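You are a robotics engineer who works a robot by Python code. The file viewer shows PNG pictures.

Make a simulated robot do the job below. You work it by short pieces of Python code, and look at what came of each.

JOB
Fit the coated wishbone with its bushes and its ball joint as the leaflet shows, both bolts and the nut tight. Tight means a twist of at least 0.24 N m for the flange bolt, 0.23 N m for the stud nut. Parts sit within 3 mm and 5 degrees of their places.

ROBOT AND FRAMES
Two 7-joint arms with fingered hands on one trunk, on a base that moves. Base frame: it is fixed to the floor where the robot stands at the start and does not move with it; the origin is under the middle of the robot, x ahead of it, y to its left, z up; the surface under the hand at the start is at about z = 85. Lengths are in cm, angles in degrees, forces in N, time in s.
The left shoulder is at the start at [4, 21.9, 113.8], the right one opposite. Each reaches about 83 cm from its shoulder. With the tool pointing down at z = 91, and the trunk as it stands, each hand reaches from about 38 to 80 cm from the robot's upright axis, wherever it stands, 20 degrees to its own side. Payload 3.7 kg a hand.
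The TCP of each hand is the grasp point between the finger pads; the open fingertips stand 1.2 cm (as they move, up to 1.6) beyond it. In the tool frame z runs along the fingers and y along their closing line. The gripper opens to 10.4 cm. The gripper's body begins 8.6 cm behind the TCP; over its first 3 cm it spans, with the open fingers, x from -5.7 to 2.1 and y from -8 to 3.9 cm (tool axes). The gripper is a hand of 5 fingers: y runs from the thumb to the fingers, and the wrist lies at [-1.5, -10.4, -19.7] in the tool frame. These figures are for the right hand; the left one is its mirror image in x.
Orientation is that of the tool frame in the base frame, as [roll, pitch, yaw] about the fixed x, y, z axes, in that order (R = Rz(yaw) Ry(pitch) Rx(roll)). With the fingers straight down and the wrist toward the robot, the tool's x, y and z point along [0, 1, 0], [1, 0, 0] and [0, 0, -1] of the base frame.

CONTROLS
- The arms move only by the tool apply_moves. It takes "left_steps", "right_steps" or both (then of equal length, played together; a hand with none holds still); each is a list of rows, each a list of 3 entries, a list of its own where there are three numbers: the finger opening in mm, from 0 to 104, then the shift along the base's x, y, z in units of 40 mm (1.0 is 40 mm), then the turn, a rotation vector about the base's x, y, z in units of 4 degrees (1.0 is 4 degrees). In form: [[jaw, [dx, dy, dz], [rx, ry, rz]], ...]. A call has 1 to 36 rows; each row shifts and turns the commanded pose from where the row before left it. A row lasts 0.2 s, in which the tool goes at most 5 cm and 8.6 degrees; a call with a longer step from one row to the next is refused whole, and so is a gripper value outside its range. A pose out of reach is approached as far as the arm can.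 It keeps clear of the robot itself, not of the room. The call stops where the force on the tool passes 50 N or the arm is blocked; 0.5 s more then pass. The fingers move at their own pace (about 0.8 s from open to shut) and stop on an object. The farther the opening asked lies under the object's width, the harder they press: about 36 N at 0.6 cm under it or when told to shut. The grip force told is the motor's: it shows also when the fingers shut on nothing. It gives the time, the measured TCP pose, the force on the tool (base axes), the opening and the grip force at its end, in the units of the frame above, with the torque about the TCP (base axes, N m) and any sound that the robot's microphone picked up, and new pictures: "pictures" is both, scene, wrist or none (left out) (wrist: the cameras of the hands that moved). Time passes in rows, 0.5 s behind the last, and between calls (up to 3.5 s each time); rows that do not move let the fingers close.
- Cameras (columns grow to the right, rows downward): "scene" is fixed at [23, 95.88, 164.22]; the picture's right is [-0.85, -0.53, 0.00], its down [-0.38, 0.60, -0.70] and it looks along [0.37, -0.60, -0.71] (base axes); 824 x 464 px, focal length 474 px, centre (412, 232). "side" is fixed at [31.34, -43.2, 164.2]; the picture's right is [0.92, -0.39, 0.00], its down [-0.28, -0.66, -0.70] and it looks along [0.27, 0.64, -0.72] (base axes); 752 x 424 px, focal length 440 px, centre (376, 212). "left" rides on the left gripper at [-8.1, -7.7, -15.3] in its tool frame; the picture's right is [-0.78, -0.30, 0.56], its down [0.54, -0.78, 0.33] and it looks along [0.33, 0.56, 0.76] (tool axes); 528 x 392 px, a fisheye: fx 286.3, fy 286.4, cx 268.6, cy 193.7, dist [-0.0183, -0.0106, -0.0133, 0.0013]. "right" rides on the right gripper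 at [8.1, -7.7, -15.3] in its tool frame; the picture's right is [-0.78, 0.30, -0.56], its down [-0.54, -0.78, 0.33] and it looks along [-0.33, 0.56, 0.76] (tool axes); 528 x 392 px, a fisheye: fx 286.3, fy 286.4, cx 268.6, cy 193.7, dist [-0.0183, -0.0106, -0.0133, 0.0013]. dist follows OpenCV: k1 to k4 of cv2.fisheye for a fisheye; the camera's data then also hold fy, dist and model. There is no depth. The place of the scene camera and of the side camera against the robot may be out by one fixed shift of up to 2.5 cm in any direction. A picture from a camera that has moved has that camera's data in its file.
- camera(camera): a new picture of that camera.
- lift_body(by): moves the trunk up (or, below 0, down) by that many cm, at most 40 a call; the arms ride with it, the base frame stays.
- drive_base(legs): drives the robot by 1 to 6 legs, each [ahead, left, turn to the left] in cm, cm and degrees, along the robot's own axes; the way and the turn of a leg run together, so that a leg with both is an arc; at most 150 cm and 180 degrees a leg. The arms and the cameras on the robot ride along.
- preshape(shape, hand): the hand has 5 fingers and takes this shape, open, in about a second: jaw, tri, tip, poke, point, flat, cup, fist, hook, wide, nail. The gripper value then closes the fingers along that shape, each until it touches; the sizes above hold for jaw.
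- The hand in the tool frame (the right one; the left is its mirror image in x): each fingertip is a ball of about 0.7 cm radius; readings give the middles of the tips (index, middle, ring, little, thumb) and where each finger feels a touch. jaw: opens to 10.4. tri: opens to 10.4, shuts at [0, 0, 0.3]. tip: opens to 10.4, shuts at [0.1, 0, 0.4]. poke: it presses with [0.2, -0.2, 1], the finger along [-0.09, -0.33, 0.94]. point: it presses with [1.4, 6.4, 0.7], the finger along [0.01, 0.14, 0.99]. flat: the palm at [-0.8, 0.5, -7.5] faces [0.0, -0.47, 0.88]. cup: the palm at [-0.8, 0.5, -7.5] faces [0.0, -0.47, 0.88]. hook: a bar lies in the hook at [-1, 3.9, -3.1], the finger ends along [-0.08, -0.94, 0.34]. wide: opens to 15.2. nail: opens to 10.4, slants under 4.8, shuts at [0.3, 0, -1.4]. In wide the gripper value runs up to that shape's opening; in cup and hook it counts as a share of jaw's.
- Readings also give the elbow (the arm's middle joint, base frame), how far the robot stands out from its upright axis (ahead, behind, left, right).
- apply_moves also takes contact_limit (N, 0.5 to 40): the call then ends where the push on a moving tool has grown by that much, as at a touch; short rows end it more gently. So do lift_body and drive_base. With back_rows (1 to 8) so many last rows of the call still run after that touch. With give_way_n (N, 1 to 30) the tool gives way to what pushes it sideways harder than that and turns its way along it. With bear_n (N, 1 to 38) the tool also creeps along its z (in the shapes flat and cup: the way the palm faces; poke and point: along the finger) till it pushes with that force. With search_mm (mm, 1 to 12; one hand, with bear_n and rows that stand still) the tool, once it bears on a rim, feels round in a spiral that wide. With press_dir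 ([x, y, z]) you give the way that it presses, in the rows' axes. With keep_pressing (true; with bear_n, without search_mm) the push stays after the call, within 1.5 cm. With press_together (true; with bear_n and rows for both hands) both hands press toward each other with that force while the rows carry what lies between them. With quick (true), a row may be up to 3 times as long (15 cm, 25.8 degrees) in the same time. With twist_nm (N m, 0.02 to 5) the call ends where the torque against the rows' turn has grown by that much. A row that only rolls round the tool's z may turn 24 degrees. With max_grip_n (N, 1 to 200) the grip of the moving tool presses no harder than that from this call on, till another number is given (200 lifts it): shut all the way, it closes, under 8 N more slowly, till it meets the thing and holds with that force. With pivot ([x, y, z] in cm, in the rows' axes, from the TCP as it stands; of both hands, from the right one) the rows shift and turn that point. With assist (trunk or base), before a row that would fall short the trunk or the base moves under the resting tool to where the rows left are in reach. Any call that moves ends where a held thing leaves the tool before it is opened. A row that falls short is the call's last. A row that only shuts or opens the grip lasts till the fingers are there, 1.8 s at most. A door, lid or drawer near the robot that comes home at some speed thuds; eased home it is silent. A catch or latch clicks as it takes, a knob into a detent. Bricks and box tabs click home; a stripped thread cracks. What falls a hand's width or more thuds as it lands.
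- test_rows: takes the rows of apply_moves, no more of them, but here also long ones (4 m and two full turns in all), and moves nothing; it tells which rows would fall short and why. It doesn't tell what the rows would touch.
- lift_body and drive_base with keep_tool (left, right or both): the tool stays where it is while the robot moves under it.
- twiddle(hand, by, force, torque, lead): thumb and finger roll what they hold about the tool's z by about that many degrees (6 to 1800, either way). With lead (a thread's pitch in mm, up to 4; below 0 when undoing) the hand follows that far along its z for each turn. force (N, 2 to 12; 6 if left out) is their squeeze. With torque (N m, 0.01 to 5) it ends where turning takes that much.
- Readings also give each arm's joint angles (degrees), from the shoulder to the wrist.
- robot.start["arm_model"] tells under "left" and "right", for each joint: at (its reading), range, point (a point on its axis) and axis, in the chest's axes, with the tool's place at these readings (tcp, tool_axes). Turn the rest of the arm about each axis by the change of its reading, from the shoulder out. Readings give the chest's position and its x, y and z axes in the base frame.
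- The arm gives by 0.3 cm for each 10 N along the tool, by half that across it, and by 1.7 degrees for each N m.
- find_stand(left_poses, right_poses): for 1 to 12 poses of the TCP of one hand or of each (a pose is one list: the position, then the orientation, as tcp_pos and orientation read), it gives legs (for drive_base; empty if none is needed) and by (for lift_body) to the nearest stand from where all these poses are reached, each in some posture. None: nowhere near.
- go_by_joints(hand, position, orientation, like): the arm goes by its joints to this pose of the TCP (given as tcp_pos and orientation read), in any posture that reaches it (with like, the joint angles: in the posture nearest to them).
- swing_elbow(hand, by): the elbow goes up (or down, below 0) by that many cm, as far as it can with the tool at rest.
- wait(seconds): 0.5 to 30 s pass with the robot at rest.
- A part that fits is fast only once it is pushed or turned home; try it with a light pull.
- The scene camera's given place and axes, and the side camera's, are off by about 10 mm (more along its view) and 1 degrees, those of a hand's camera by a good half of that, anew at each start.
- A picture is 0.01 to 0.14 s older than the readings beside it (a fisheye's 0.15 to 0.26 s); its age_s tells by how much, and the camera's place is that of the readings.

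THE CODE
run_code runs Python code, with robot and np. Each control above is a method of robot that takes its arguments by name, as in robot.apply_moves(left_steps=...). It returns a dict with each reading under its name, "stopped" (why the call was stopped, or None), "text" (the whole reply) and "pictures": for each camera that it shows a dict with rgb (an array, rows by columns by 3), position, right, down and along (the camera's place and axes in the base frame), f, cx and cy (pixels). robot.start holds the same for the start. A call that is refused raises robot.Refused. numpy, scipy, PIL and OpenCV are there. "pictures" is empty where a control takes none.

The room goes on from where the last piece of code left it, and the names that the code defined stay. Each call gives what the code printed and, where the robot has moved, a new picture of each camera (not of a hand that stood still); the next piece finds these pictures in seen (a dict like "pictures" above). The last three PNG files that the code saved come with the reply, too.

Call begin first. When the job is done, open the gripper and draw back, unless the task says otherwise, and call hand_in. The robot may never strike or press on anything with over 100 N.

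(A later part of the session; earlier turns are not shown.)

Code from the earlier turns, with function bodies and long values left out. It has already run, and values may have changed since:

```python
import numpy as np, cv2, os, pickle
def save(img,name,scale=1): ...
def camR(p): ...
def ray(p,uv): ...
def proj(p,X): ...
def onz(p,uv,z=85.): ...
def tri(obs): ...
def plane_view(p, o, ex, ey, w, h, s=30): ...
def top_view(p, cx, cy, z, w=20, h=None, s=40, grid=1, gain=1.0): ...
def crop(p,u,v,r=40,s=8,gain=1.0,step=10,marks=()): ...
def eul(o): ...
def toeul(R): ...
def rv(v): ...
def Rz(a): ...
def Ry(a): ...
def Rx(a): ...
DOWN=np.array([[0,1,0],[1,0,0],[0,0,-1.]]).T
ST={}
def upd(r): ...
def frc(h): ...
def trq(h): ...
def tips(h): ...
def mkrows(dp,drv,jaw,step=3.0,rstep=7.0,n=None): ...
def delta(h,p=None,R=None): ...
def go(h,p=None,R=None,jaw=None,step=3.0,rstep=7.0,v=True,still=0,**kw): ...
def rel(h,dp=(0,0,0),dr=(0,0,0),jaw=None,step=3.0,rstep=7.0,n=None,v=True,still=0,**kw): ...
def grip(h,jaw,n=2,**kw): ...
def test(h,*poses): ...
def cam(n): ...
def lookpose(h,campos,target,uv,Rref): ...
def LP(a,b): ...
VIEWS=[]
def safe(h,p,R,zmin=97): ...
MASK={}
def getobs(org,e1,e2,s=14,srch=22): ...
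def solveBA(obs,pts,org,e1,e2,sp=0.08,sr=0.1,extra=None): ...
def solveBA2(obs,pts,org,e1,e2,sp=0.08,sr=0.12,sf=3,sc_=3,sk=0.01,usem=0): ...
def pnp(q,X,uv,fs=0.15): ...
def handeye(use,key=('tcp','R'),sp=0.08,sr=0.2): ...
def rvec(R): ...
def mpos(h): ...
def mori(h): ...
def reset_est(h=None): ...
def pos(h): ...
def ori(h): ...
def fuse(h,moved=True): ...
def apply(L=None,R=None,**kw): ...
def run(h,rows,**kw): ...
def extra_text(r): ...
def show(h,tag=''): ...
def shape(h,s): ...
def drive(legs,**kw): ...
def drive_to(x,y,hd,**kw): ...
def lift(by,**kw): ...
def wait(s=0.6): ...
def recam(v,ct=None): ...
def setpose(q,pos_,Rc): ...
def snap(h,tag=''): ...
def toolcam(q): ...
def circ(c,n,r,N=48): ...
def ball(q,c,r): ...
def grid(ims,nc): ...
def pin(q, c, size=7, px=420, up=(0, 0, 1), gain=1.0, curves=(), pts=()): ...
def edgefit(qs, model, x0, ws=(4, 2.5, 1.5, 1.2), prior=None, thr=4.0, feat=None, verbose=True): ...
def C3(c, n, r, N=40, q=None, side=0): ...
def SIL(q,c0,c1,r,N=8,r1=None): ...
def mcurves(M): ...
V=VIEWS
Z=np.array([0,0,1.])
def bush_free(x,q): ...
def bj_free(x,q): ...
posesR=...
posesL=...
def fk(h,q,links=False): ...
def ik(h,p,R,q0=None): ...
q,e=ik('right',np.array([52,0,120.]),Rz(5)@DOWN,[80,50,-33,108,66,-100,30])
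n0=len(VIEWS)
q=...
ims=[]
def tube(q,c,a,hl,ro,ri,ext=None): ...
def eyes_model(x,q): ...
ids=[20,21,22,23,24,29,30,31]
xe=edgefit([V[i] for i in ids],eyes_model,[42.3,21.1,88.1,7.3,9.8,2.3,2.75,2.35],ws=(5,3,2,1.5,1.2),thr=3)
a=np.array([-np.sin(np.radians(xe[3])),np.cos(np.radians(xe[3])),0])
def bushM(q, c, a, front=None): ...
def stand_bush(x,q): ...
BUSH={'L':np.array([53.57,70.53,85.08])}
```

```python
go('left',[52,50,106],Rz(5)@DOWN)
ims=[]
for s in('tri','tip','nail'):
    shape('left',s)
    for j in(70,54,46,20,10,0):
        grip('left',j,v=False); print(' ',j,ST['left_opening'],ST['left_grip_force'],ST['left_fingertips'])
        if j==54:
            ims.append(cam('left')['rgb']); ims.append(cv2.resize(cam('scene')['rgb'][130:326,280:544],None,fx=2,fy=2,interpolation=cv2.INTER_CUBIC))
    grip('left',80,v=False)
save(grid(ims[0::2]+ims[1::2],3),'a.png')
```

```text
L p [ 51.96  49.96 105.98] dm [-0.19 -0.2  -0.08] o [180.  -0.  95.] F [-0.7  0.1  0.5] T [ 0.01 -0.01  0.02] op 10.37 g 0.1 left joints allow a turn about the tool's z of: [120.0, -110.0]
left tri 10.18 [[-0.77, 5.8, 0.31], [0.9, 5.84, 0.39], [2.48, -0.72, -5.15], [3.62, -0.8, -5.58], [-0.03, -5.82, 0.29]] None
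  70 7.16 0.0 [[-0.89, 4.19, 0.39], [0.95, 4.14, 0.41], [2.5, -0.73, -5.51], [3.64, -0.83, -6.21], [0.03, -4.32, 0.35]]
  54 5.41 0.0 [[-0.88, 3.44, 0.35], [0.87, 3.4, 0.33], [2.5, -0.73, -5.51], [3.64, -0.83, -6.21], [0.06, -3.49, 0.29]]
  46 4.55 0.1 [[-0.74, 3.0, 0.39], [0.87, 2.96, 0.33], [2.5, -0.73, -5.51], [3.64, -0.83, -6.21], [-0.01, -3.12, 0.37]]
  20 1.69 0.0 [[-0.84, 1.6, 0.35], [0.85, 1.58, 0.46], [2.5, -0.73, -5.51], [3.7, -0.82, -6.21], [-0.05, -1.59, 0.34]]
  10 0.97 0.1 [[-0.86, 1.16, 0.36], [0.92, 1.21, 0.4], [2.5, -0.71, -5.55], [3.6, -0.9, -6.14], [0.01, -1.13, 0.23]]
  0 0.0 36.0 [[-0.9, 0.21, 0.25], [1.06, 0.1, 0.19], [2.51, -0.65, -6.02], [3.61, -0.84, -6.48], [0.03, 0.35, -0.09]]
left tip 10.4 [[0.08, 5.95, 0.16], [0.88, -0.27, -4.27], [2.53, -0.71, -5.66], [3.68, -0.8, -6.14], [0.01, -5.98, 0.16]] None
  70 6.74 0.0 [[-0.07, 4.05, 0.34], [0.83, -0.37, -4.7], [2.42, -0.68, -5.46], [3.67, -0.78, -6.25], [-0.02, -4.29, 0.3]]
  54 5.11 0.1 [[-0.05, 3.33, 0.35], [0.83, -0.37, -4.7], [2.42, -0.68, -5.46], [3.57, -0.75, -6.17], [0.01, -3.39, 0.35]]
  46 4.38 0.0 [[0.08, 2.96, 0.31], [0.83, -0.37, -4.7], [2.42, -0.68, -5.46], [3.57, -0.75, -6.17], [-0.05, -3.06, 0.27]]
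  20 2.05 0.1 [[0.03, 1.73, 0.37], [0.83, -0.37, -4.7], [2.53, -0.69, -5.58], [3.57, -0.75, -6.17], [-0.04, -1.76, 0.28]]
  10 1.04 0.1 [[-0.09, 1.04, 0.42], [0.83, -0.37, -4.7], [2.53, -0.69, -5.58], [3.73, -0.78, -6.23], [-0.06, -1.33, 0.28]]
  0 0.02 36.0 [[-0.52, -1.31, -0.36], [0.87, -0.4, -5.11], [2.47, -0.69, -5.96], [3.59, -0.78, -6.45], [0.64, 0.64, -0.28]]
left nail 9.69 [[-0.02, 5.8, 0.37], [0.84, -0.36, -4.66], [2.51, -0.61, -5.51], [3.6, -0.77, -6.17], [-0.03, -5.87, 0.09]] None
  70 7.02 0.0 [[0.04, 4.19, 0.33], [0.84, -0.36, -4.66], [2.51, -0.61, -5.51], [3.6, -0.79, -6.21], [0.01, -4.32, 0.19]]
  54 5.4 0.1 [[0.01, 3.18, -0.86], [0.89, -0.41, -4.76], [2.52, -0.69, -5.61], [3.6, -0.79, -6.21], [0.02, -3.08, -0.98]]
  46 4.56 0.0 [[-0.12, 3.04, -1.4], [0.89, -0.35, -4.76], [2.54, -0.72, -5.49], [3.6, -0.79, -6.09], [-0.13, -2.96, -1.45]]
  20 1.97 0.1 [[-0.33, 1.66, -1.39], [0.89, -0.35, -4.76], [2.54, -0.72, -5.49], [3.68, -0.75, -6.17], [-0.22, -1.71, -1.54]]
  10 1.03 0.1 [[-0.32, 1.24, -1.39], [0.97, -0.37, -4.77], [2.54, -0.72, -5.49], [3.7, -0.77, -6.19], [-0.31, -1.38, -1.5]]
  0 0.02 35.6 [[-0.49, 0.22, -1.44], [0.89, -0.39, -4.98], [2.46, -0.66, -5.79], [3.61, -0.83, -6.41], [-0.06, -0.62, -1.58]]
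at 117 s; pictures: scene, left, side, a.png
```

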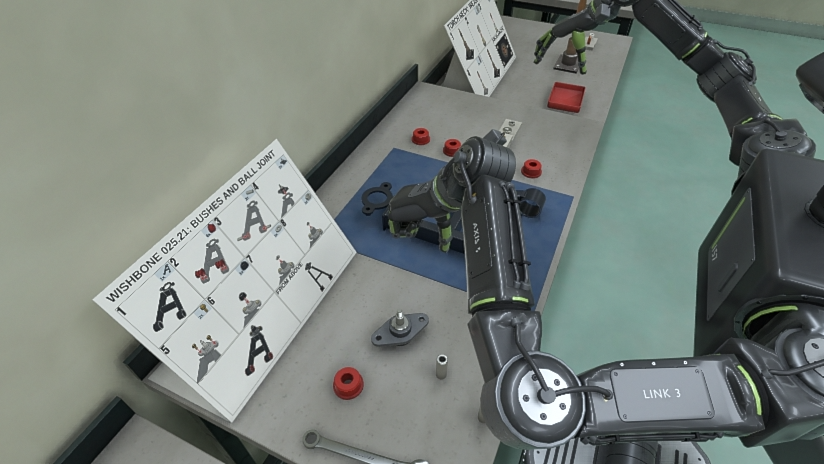

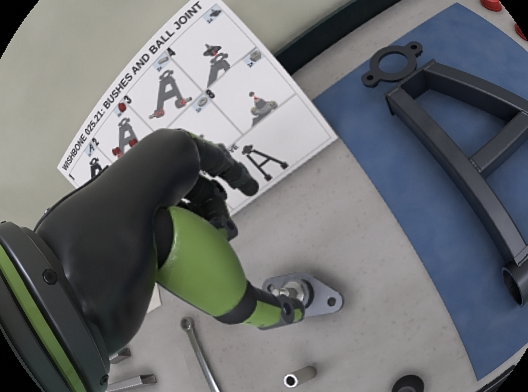

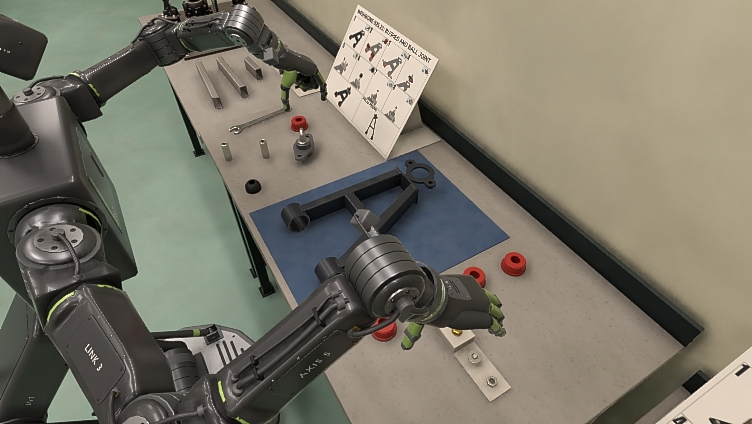

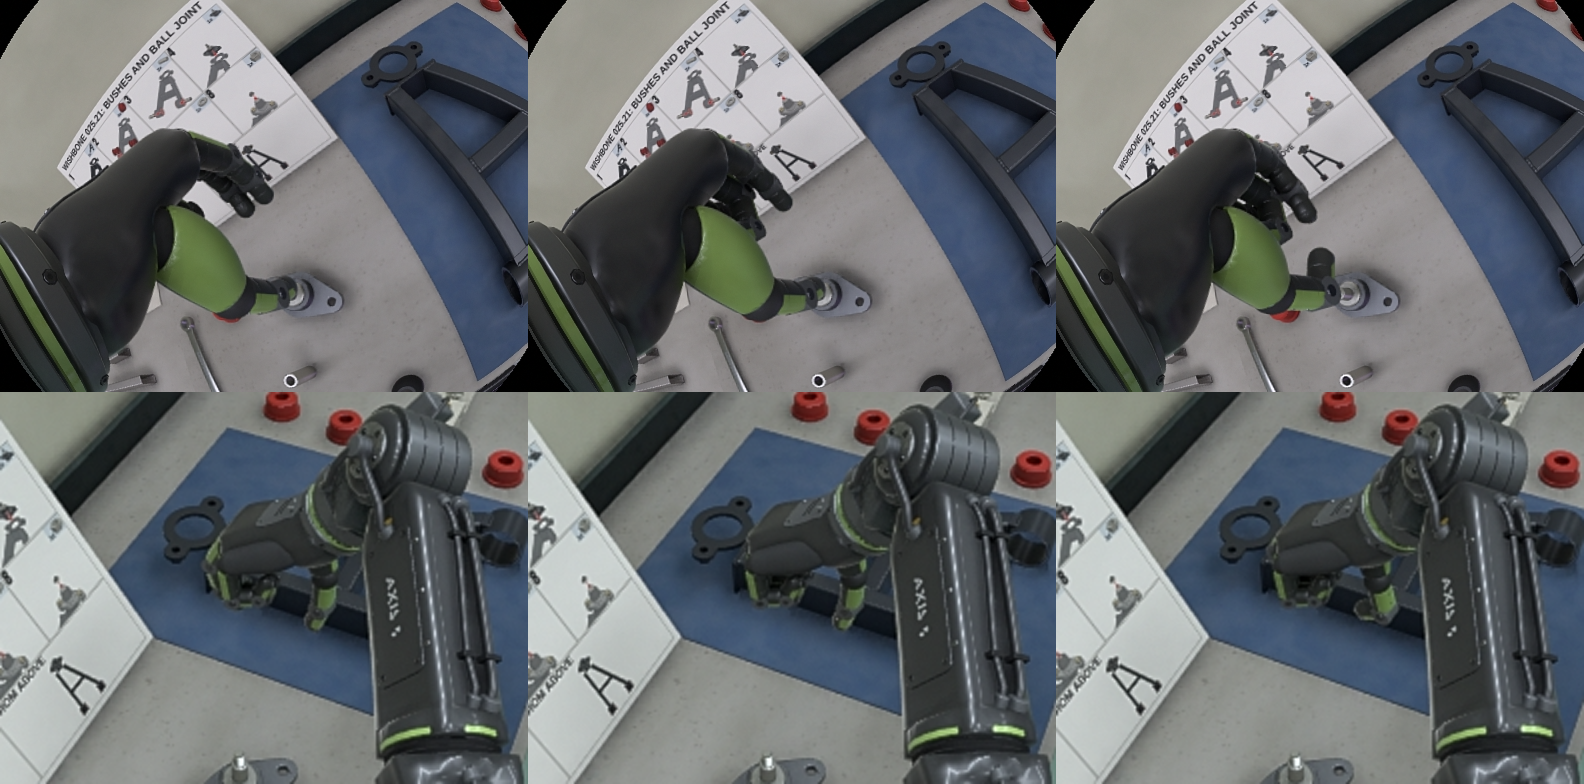

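```python
shape('left','tri')
RA=Rz(15)@DOWN
b=BUSH['L']
go('left',[b[0],b[1],100],RA,jaw=76)
go('left',[b[0],b[1],92],RA,still=1)
q=snap('left'); 
def fit_stand(q,b,z=85.08):
    x=edgefit([q],lambda x,q:bushM(q,np.array([x[0],x[1],z]),Z),b[:2],ws=(5,3,1.5,1.2)); return np.array([x[0],x[1],z])
b2=fit_stand(q,b); print(b2-b)
save(pin(q,b2+Z,14,700,curves=mcurves(bushM(q,b2,Z))),'a.png')
```

```text
left tri 9.49 [[-0.8, 5.89, 0.3], [0.77, 5.42, 0.34], [2.48, -0.69, -5.66], [3.59, -0.84, -6.18], [0.06, -5.91, 0.13]] None
 L p [ 53.58  70.53 100.  ] dm [ 0.06  0.01 -0.02] o [-180.    -0.   104.9] F [ 0.9  0.  -0.6] T [ 0.   -0.01  0.01] op 7.55 g 0.2 left joints allow a turn about the tool's z of: [90.0, -110.0]
 L p [53.54 70.55 92.01] dm [-0.16  0.1   0.07] o [-180.    -0.   104.9] F [-0.5  0.   0.7] T [ 0.02 -0.02  0.02] op 7.55 g 0.0 left joints allow a turn about the tool's z of: [90.0, -110.0]
fit [53.69 70.39] n [61] med 0.3
[ 0.12 -0.14  0.  ]
at 121 s; pictures: scene, left, side, a.png
```

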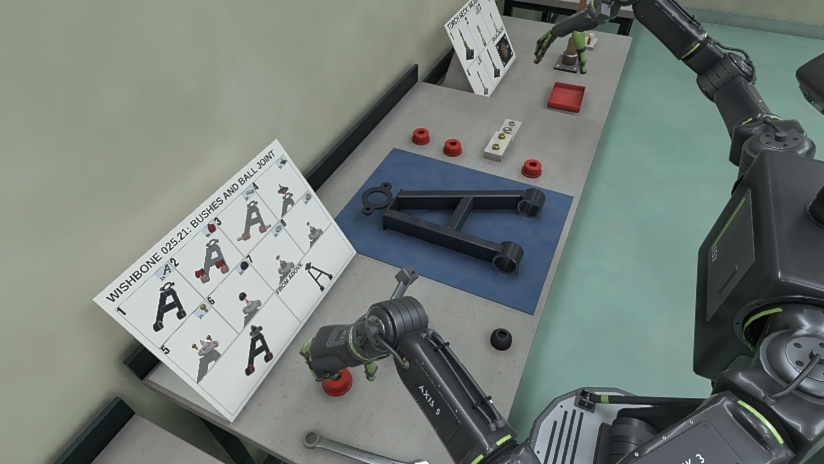

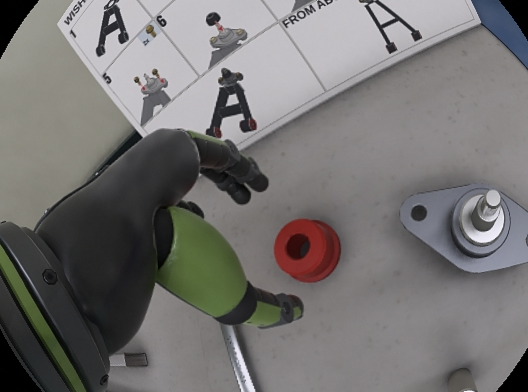

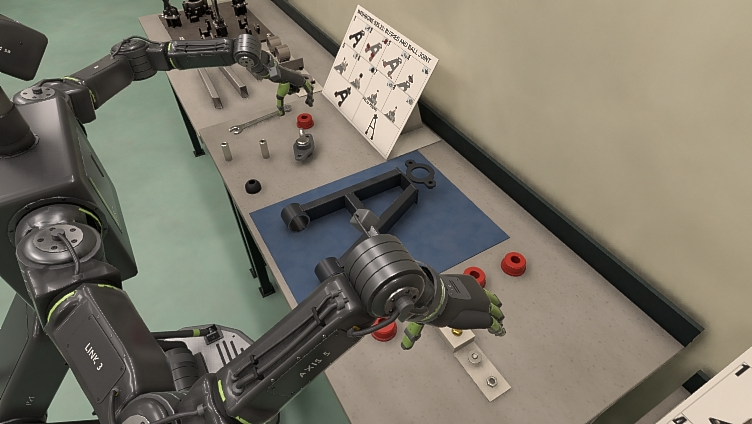

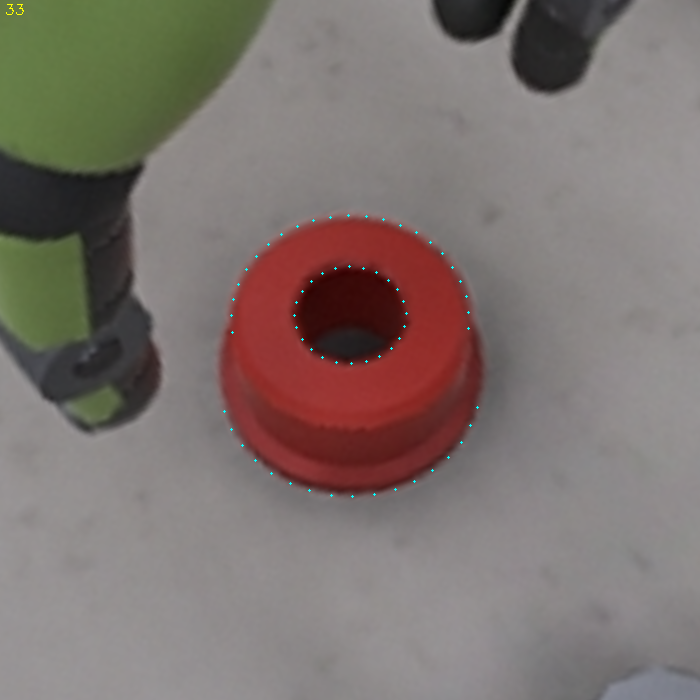

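```python
b=(b+2*b2)/3
go('left',[b[0],b[1],87.1],RA,jaw=62,step=1.0,contact_limit=4)
grip('left',30,n=4,max_grip_n=12); print(ST['left_fingertips'])
q=snap('left')
def ax2(a0,u,v):
    a0=np.asarray(a0,float); e1=np.cross(a0,[0.2,0.9,0.37]); e1/=np.linalg.norm(e1); e2=np.cross(a0,e1); a=a0+np.radians(u)*e1+np.radians(v)*e2; return a/np.linalg.norm(a)
save(pin(q,b+Z,14,700,curves=mcurves(bushM(q,b,Z))),'a.png')
```

```text
L p [53.77 70.6  88.9 ] dm [0. 0. 0.] o [179.6   0.2 104.6] F [0.2 0.6 0.2] T [ 0.05 -0.02 -0.01] op 6.19 g 0.1 left_touch: [-, [0.44, 3.68, 1.25], -, -, -] | left joints allow a turn about the tool's z of: [90.0, -110.0] | stopped in row 5 (left hand): the force on the tool changed by as much as was asked; the commanded pose now lies on the row's line, as far along as the tool got
 L p [53.77 70.6  88.9 ] dm [-0.04  0.   -0.02] o [179.6   0.2 104.6] F [0.6 0.  0.9] T [-0.02  0.01  0.  ] op 2.95 g 0.1 left_mean force: [0.18, 0.01, 0.07] | right_mean force: [-0.08, -0.05, 0.1] | left joints allow a turn about the tool's z of: [90.0, -110.0]
[[-0.82, 2.15, 0.35], [0.87, 2.22, 0.4], [2.51, -0.58, -5.45], [3.69, -0.81, -6.17], [0.03, -2.21, 0.35]]
at 125 s; pictures: scene, left, side, a.png
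```

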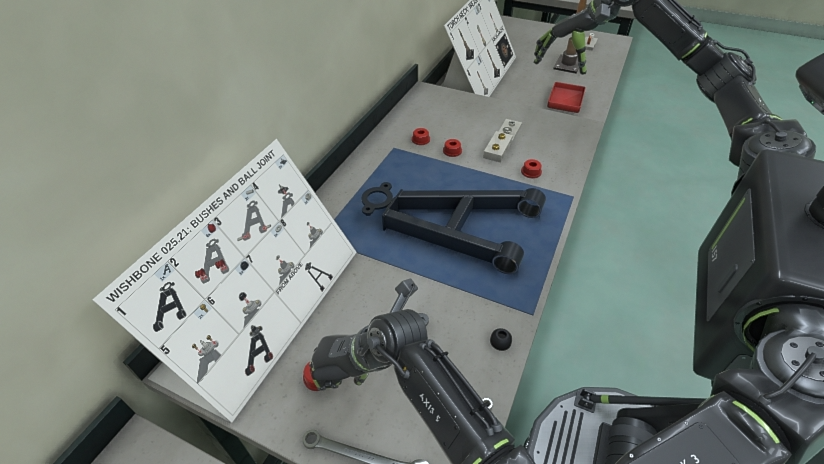

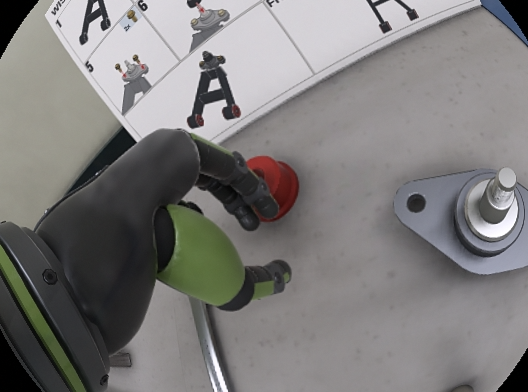

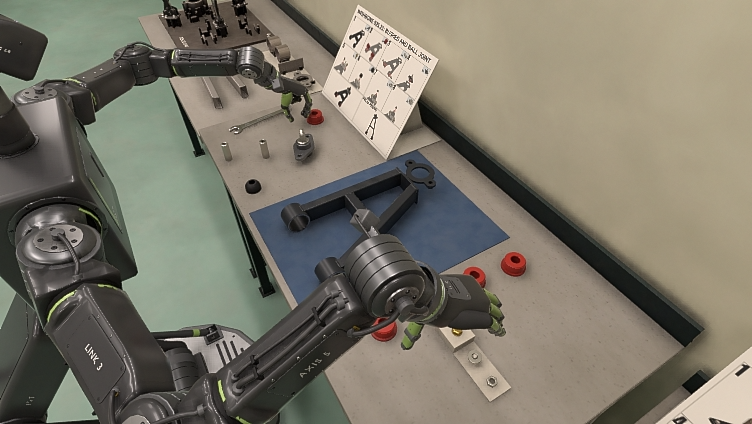

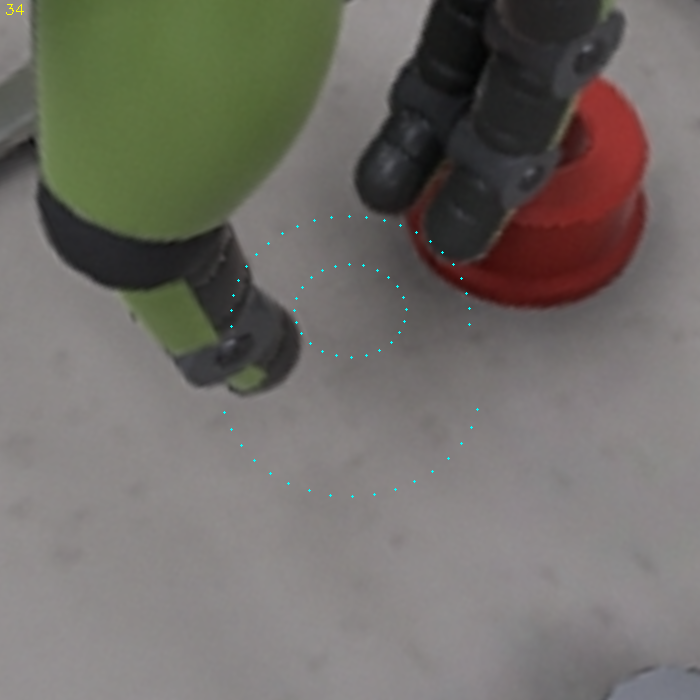

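```python
print(os.listdir('pics')[-12:], len(os.listdir('pics')))
s34=seen['scene']
rel('left',[0,0,5],step=1.5)
grip('left',76)
def redblob(p,box):
    u0,v0,u1,v1=box; im=p['rgb'][v0:v1,u0:u1].astype(int); m=(im[...,0]-im[...,1]>50)&(im[...,0]-im[...,2]>50); yy,xx=np.nonzero(m); return xx.mean()+u0,yy.mean()+v0,len(xx)
for k in range(3):
    q=snap('left'); u=redblob(q,(200,120,400,330)); c=onz(q,u[:2],86.3); c=fit_stand(q,c); print(ST['time_s'],c,redblob(cam('side'),(280,100,340,135)))
    wait(2)
save(pin(q,c+Z,14,700,curves=mcurves(bushM(q,c,Z))),'a.png')
```

```text
['047_side.png', '026_left.png', '001_scene.json', '134_right.png', '000_right.json', '000_side.png', '102_side.png', '008_right.png', '134_left.json', '077_left.json', '019_scene.png', '069_right.png'] 242
 L p [53.72 70.63 93.84] dm [-0.05  0.03 -0.06] o [179.7   0.2 104.9] F [1.1 0.6 0.1] T [-0.01  0.01 -0.04] op 2.95 g 0.1 left joints allow a turn about the tool's z of: [90.0, -110.0]
 L p [53.72 70.63 93.84] dm [-0.07  0.02 -0.04] o [179.7   0.2 104.9] F [-0.1  0.  -0.1] T [ 0.01 -0.02 -0.02] op 7.57 g 0.0 left_mean force: [-0.28, 0.08, -0.04] | right_mean force: [0.04, -0.13, -0.08] | left joints allow a turn about the tool's z of: [90.0, -110.0]
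fit [59.27 72.16] n [64] med 0.27
127.3 [59.27 72.16 85.08] (np.float64(314.26732673267327), np.float64(116.33168316831683), 202)
fit [59.27 72.17] n [63] med 0.24
129.3 [59.27 72.17 85.08] (np.float64(314.2682926829268), np.float64(116.30731707317074), 205)
fit [59.27 72.17] n [63] med 0.25
131.3 [59.27 72.17 85.08] (np.float64(314.30541871921184), np.float64(116.33004926108374), 203)
at 133 s; pictures: scene, left, side, a.png
```

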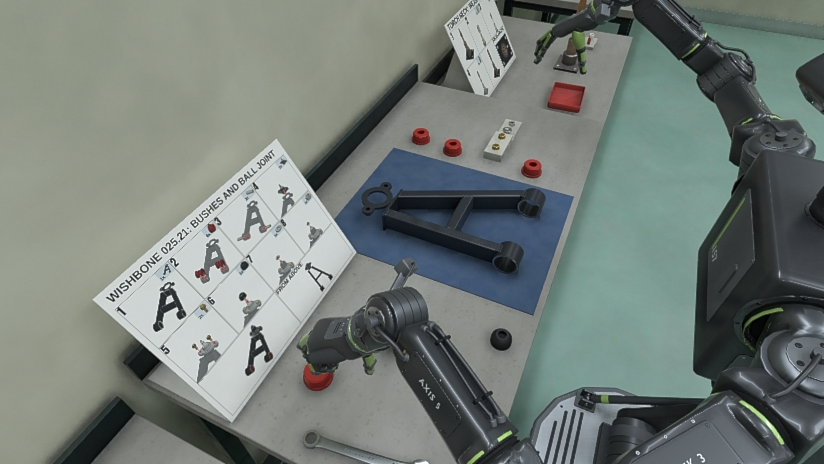

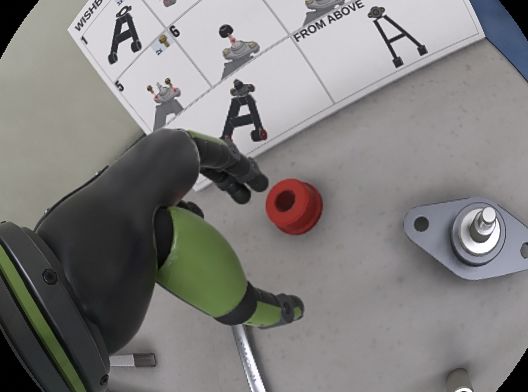

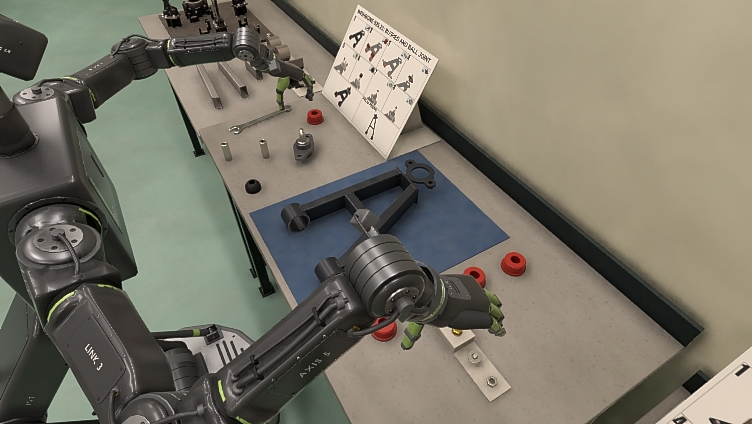

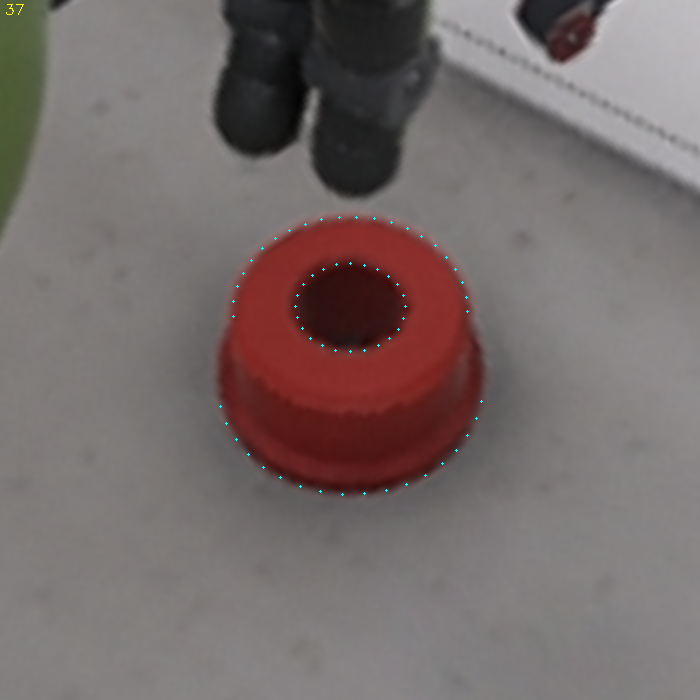

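```python
def pick_bush(h,b,RA,zg=87.1):
    go(h,[b[0],b[1],92],RA,jaw=72,still=2)
    b1=fit_stand(snap(h),b); wait(1.5); b2=fit_stand(snap(h),b1)
    if np.linalg.norm(b2-b1)>0.1 or np.linalg.norm(b2-b)>0.7: print('moved',b,b1,b2); return None
    r=go(h,[b2[0],b2[1],zg],RA,jaw=64,step=1.0,contact_limit=4)
    if r['stopped']: return None
    grip(h,30,n=4,max_grip_n=12); print(ST[h+'_fingertips'])
    return b2
b=pick_bush('left',c,RA)
q=snap('left')
if b is not None: save(pin(q,b+Z,14,700,curves=mcurves(bushM(q,b,Z))),'a.png')
```

```text
L p [59.18 72.15 92.05] dm [-0.2  -0.03  0.1 ] o [-180.   -0.  105.] F [0.8 0.1 1.2] T [-0.01  0.01  0.  ] op 7.19 g 0.2 left_mean force: [0.45, 0.31, -0.06] | right_mean force: [-0.57, -0.06, 0.21] | left joints allow a turn about the tool's z of: [60.0, -80.0]
fit [59.25 72.24] n [62] med 0.13
fit [59.29 72.21] n [62] med 0.16
 L p [59.29 72.22 87.08] dm [-0.    0.03 -0.07] o [-180.    -0.1  105. ] F [-0.4  0.7 -0.3] T [0.   0.   0.01] op 6.5 g 0.0 left joints allow a turn about the tool's z of: [60.0, -80.0]
 L p [59.29 72.22 87.08] dm [-0.03  0.01 -0.05] o [-180.    -0.1  105. ] F [ 0.5 -0.1 -0.7] T [ 0.   -0.02  0.03] op 3.75 g 12.0 left_mean force: [-0.16, -0.16, 0.1] | left_touch: [[-0.73, 2.11, 0.37], [0.63, 2.0, 0.44], -, -, [-0.01, -2.39, 0.31]] | right_mean force: [-0.25, 0.01, 0.0] | left joints allow a turn about the tool's z of: [60.0, -80.0]
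[[-0.93, 2.48, 0.32], [0.91, 2.49, 0.4], [2.49, -0.69, -6.33], [3.62, -0.69, -6.85], [0.05, -2.86, 0.34]]
at 140 s; pictures: scene, left, side, a.png
```

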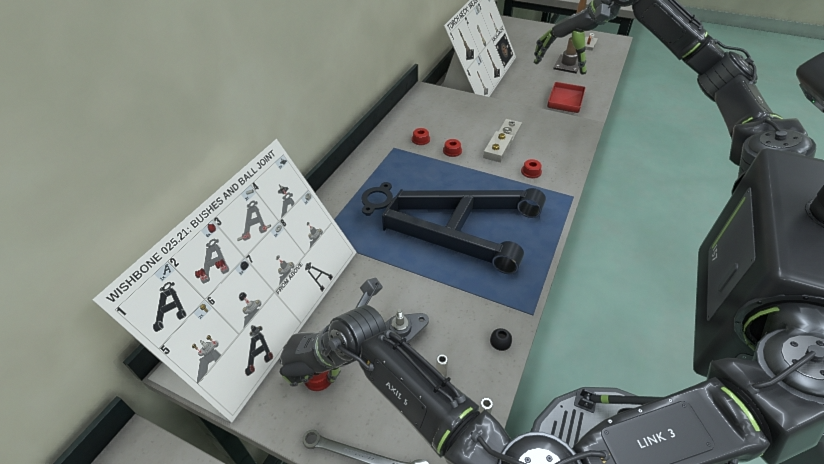

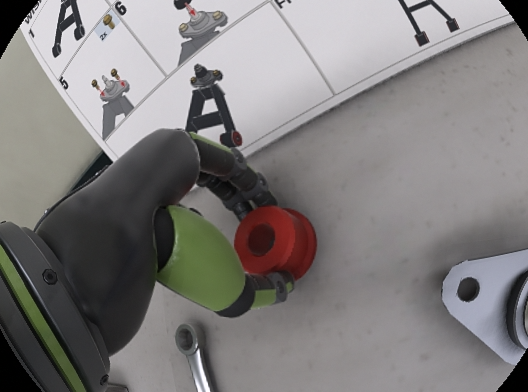

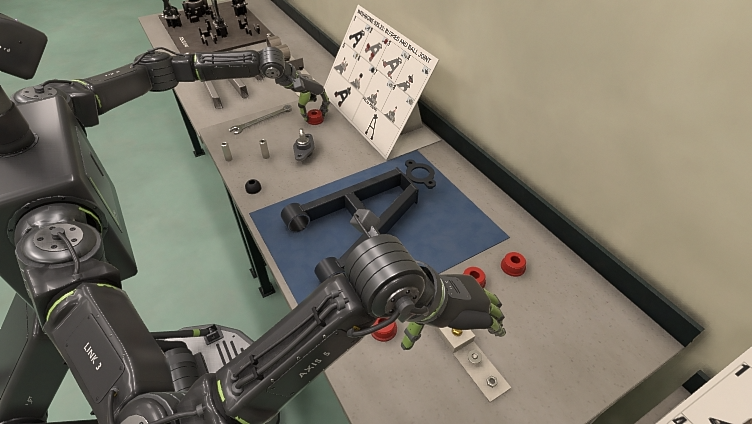

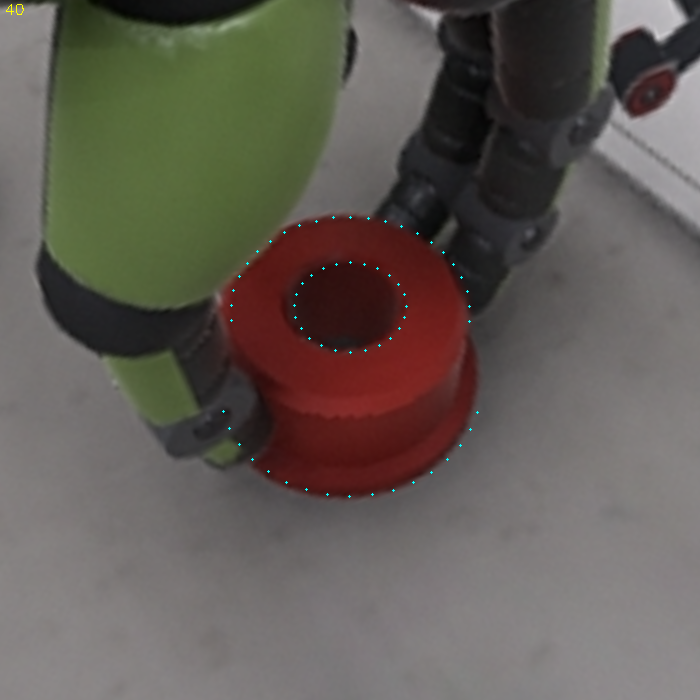

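```python
rel('left',[0,0,3],step=0.8)
go('left',[52,66,104])
go('right',[52,4,110],Rz(7.5)@DOWN)
drive_to(-9,14,7.5)
show('left');show('right')
F=Rz(7.5); MIR=np.diag([1,-1,1.]); MX=np.diag([-1,1,1.])
TAU=25.
def ho_poses(Bh,rollA,rollB,phi=30,pitch=0):
    # for B = right; mirrored for B = left
    a=np.array([0,np.cos(np.radians(phi)),np.sin(np.radians(phi))])
    RA_=rv(a*rollA)@Rx(phi-90)@DOWN; RB_=rv(a*rollB)@Rx(phi+TAU)@DOWN
    RA_=Ry(pitch)@RA_; RB_=Ry(pitch)@RB_
    if Bh=='left': RA_=MIR@RA_@MX; RB_=MIR@RB_@MX
    return F@RA_,F@RB_
HO=np.array([48,21.5,100.])
for rA,rB in((45,0),(-45,0),(25,-25),(-25,25),(0,45),(0,-45)):
    RA_,RB_=ho_poses('right',rA,rB)
    qa,ea=ik('left',HO,RA_); qb,eb=ik('right',HO,RB_)
    print(rA,rB,qa,ea,qb,eb,'wrists',fk('left',qa,1)[2][5],fk('right',qb,1)[2][5])
```

```text
L p [59.29 72.19 90.07] dm [-0.02 -0.13 -0.04] o [-179.9   -0.1  105. ] F [ 0.1  0.7 -0.4] T [0.02 0.02 0.  ] op 3.74 g 12.1 left_touch: [[-0.69, 2.07, 0.36], [0.56, 1.97, 0.44], -, -, [-0.07, -2.39, 0.3]] | left joints allow a turn about the tool's z of: [60.0, -80.0]
 L p [ 52.02  65.98 103.96] dm [ 0.1  -0.11 -0.19] o [-179.9   -0.1  105. ] F [-0.7  0.5 -0.5] T [ 0.    0.04 -0.02] op 3.71 g 12.1 left_touch: [[-0.7, 2.05, 0.43], [0.58, 1.99, 0.37], -, -, [-0.03, -2.42, 0.26]] | left joints allow a turn about the tool's z of: [110.0, -120.0]
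 R p [ 51.98   3.98 109.99] dm [-0.12 -0.07 -0.05] o [-179.9    0.    97.5] F [ 0.7 -0.5  0.8] T [-0.01 -0.01  0.02] op 10.37 g 0.1 left_touch: [[-0.69, 2.08, 0.36], [0.53, 1.97, 0.43], -, -, [-0.03, -2.43, 0.28]] | right joints allow a turn about the tool's z of: [130.0, -100.0]
base [-8.78, 14.0, 8.1] None left_touch: [[-0.68, 1.94, 0.4], [0.59, 2.02, 0.41], -, -, [-0.04, -2.41, 0.37]]
 L p [ 45.48  49.19 103.75] dm [0. 0. 0.] o [-179.8   -0.2  105. ] F [ 0.2  0.  -0.3] T [ 0.04 -0.06 -0.01] op 3.66 g 12.2 left_touch: [[-0.68, 1.94, 0.4], [0.59, 2.02, 0.41], -, -, [-0.04, -2.41, 0.37]]
 R p [ 45.15 -12.98 109.95] dm [0. 0. 0.] o [-179.7   -0.2   97.4] F [ 0.6  0.7 -1.2] T [ 0.02 -0.01 -0.04] op 10.37 g 0.1 left_touch: [[-0.68, 1.94, 0.4], [0.59, 2.02, 0.41], -, -, [-0.04, -2.41, 0.37]]
45 0 [ 71.2  28.6 -59.8  91.1  68.6 -70.7 113.4] 0.0 [ 50.7  25.7 -39.6  97.5  55.3 -56.9  65.8] 0.0 wrists [ 37.79  34.19 115.38] [ 39.86   3.26 110.1 ]
-45 0 [ 42.4  20.9 -28.9  82.8 100.3 -45.  -18.3] 0.0 [ 50.7  25.7 -39.6  97.5  55.3 -56.9  65.8] 0.0 wrists [ 38.94  41.75 102.51] [ 39.86   3.26 110.1 ]
25 -25 [ 65.   31.9 -57.4  96.2  62.1 -58.5  98.8] 0.0 [ 32.1  16.2 -30.4 109.6  18.3 -48.3  67.2] 0.0 wrists [ 35.97  35.59 112.47] [ 33.23   5.45 104.88]
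-25 25 [ 51.8  33.2 -49.5  91.4  87.6 -29.3  24. ] 0.0 [ 62.8  20.8 -41.9  73.7  82.6 -72.5  52.7] 0.0 wrists [ 36.63  40.13 104.87] [ 48.26   2.95 112.45]
0 45 [ 58.9  35.  -56.   97.   63.5 -40.   73.4] 0.0 [ 72.2   9.5 -39.1  43.1  89.9 -90.9  41. ] 0.0 wrists [ 35.32  37.82 108.58] [ 55.15   4.09 112.1 ]
0 -45 [ 58.9  35.  -56.   97.   63.5 -40.   73.4] 0.0 [ 14.6  -5.8 -17.1 109.8   3.2 -30.2  41.9] 0.0 wrists [ 35.32  37.82 108.58] [29.99  8.22 99.33]
at 147 s; pictures: scene, right, left, side
```

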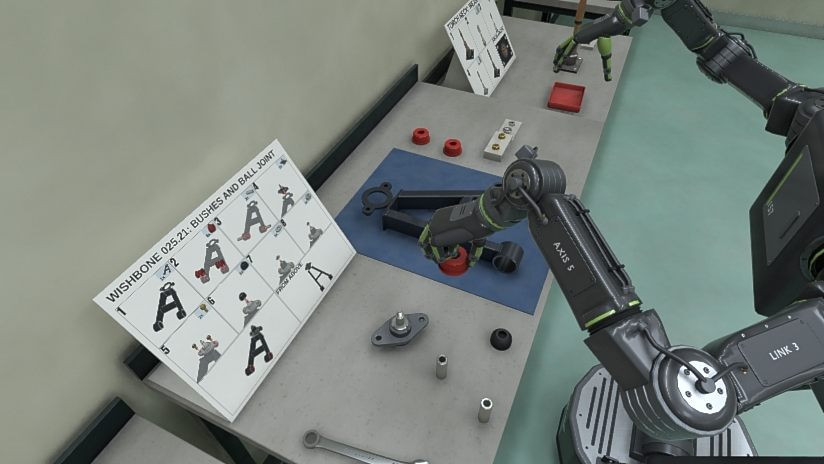

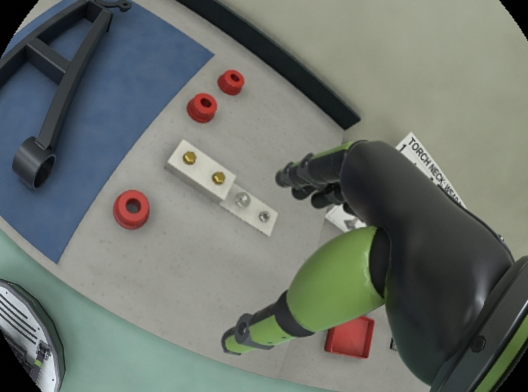

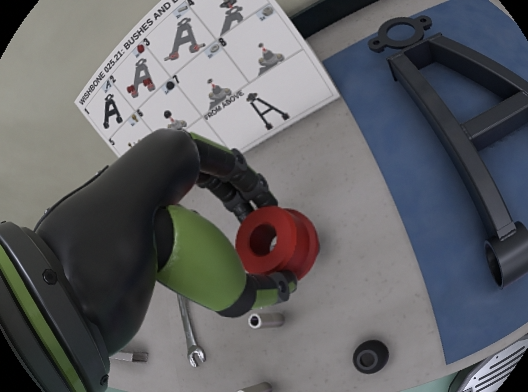

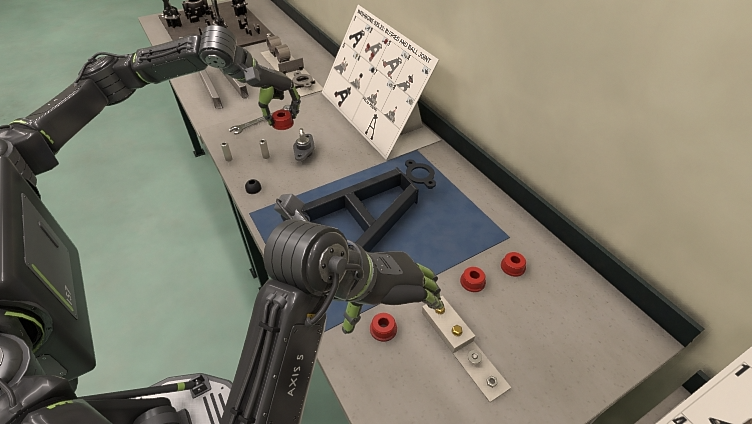

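```python
def redfeat(im):
    im=im.astype(np.float32); return np.dstack([im[...,0]*1.2,(im[...,0]-0.5*(im[...,1]+im[...,2]))*1.2])
def fit_bush(qs,c0,a0,prior=(.4,.4,.4,5,5),ws=(6,4,2.5,1.5,1.2)):
    c0=np.asarray(c0,float)
    def un(x): a=ax2(a0,x[3],x[4]); return x[:3]-1.2*a,a
    x=edgefit(qs,lambda x,q:bushM(q,*un(x)),np.r_[c0+1.2*np.asarray(a0),0,0],ws=ws,prior=prior,feat=redfeat,thr=5)
    return un(x)
q=snap('left'); qt=toolcam(q)
cA,aA=fit_bush([qt],[-0.05,-0.11,2.0],np.array([0,0,-1.]),prior=(.2,.2,.2,2,2)); print(cA,aA)
save(pin(qt,cA+aA,10,600,up=(0,0,-1),gain=1.3,curves=mcurves(bushM(qt,cA,aA))),'a.png')
shape('right','tip')
RA_,RB_=ho_poses('right',45,0)
pA=HO-RA_@(cA+0.15*aA); pB=HO-RB_@np.array([0,0,0.35])
test('left',(pA+[0,8,4],RA_),(pA,RA_)); test('right',(pB-6*RB_[:,2],RB_),(pB,RB_))
```

```text
fit [-0.07 -0.24  0.67 -0.3  -0.65] n [54] med 0.19
[-0.06 -0.26  1.87] [-0.    0.01 -1.  ]
right tip 9.89 [[-0.05, 5.76, 0.28], [-0.9, -0.38, -4.34], [-2.51, -0.66, -5.17], [-3.59, -0.94, -5.51], [-0.04, -5.84, 0.19]] None
5 rows: every row is in reach
left fingertips at the last pose, as now bent (base frame): [[50.3, 23.5, 99.5], [48.9, 24.0, 98.4], [45.1, 29.1, 102.6], [44.1, 29.8, 102.2], [46.1, 21.5, 102.3]]
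5 rows: every row is in reach
right fingertips at the last pose, as now bent (base frame): [[53.8, 22.2, 100.1], [48.3, 17.2, 102.0], [48.1, 15.5, 101.2], [48.0, 14.6, 100.4], [42.2, 20.6, 100.1]]
at 148 s; pictures: scene, right, side, a.png
```

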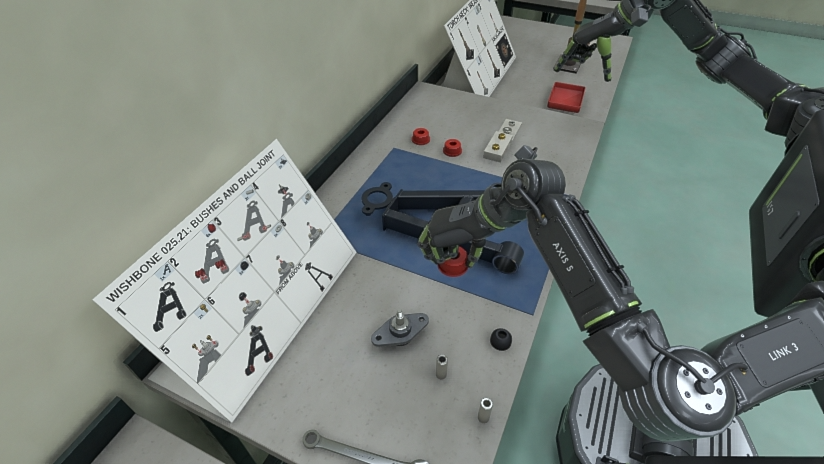

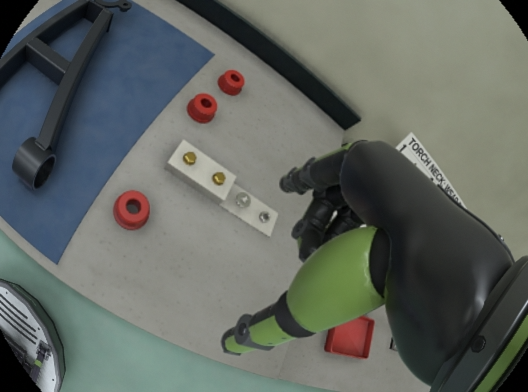

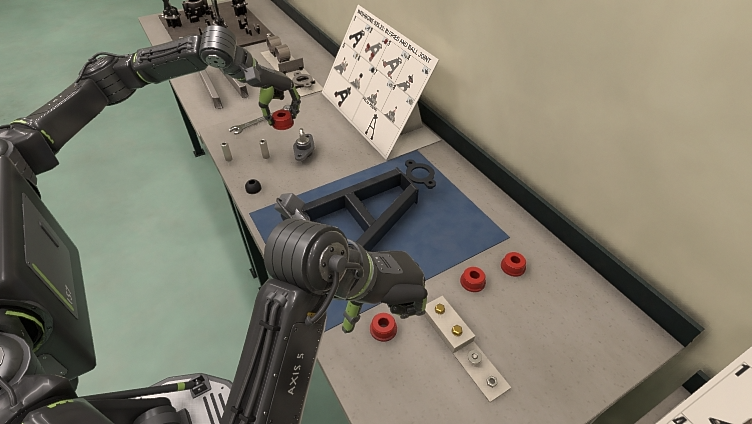

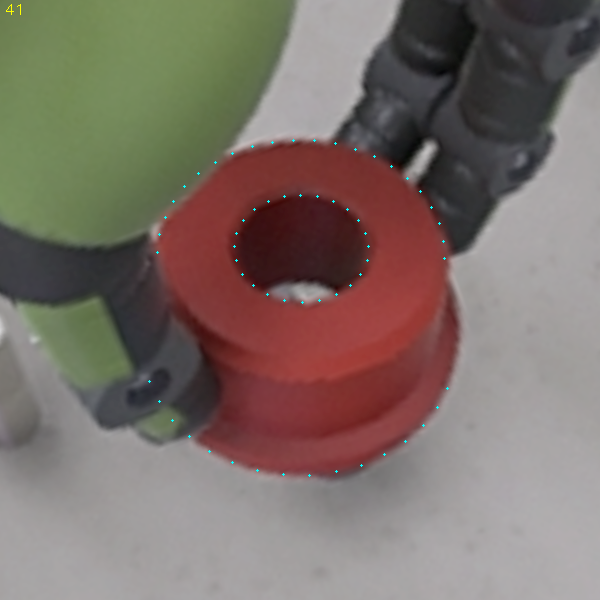

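```python
go('left',pA+[0,8,4],RA_); go('left',pA,RA_,step=2); print(ST['left_elbow'])
go('right',pB-10*RB_[:,2]+[0,0,2],RB_,jaw=76); go('right',pB-5*RB_[:,2],RB_,step=2,still=1); print(ST['right_elbow'])
qa=snap('left'); qb=snap('right')
cw=pos('left')+ori('left')@cA; aw=ori('left')@aA
c1,a1=fit_bush([qb],cw,aw); print(cw,aw,'\n',c1,a1)
save(grid([pin(q,c1+a1,12,600,gain=1.3,curves=mcurves(bushM(q,c1,a1))) for q in(qa,qb)],2),'a.png')
```

```text
L p [ 47.86  31.04 104.63] dm [-0.07 -0.07 -0.04] o [-129.1   37.8  161. ] F [ 0.1  0.  -0.4] T [-0.02  0.01 -0.02] op 3.62 g 12.3 left_touch: [[-0.74, 1.94, 0.37], [0.48, 2.06, 0.47], -, -, [-0.09, -2.36, 0.3]] | left joints allow a turn about the tool's z of: [160.0, -80.0]
 L p [ 47.91  23.05 100.69] dm [-0.03 -0.11  0.06] o [-129.2   37.8  160.9] F [ 0.6  0.7 -0.1] T [0.02 0.01 0.  ] op 3.62 g 12.0 left_touch: [[-0.74, 2.01, 0.39], [0.62, 1.95, 0.45], -, -, [-0.01, -2.37, 0.24]] | left joints allow a turn about the tool's z of: [60.0, -90.0]
[17.05, 54.83, 106.98]
 R p [ 49.14  13.11 108.02] dm [0.03 0.01 0.09] o [180.  -54.9  97.6] F [-0.5 -0.1 -0.1] T [-0.03 -0.01 -0.01] op 7.5 g 0.0 left_touch: [[-0.76, 1.94, 0.38], [0.63, 1.96, 0.37], -, -, [-0.02, -2.39, 0.25]] | right joints allow a turn about the tool's z of: [130.0, -120.0]
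 R p [ 48.54  17.15 103.05] dm [-0.07 -0.01 -0.05] o [-180.   -54.9   97.5] F [-0.5 -0.1  0.5] T [ 0.    0.02 -0.02] op 7.5 g 0.1 left_touch: [[-0.69, 1.96, 0.41], [0.64, 1.98, 0.43], -, -, [0.04, -2.36, 0.27]] | right joints allow a turn about the tool's z of: [140.0, -130.0]
[23.15, -20.93, 99.69]
fit [ 47.33  21.45 101.72  -2.49   2.  ] n [76] med 0.21
[48.   21.32 99.96] [-0.1   0.86  0.49] 
 [ 47.47  20.44 101.07] [-0.12  0.83  0.54]
at 156 s; pictures: scene, right, left, side, a.png
```

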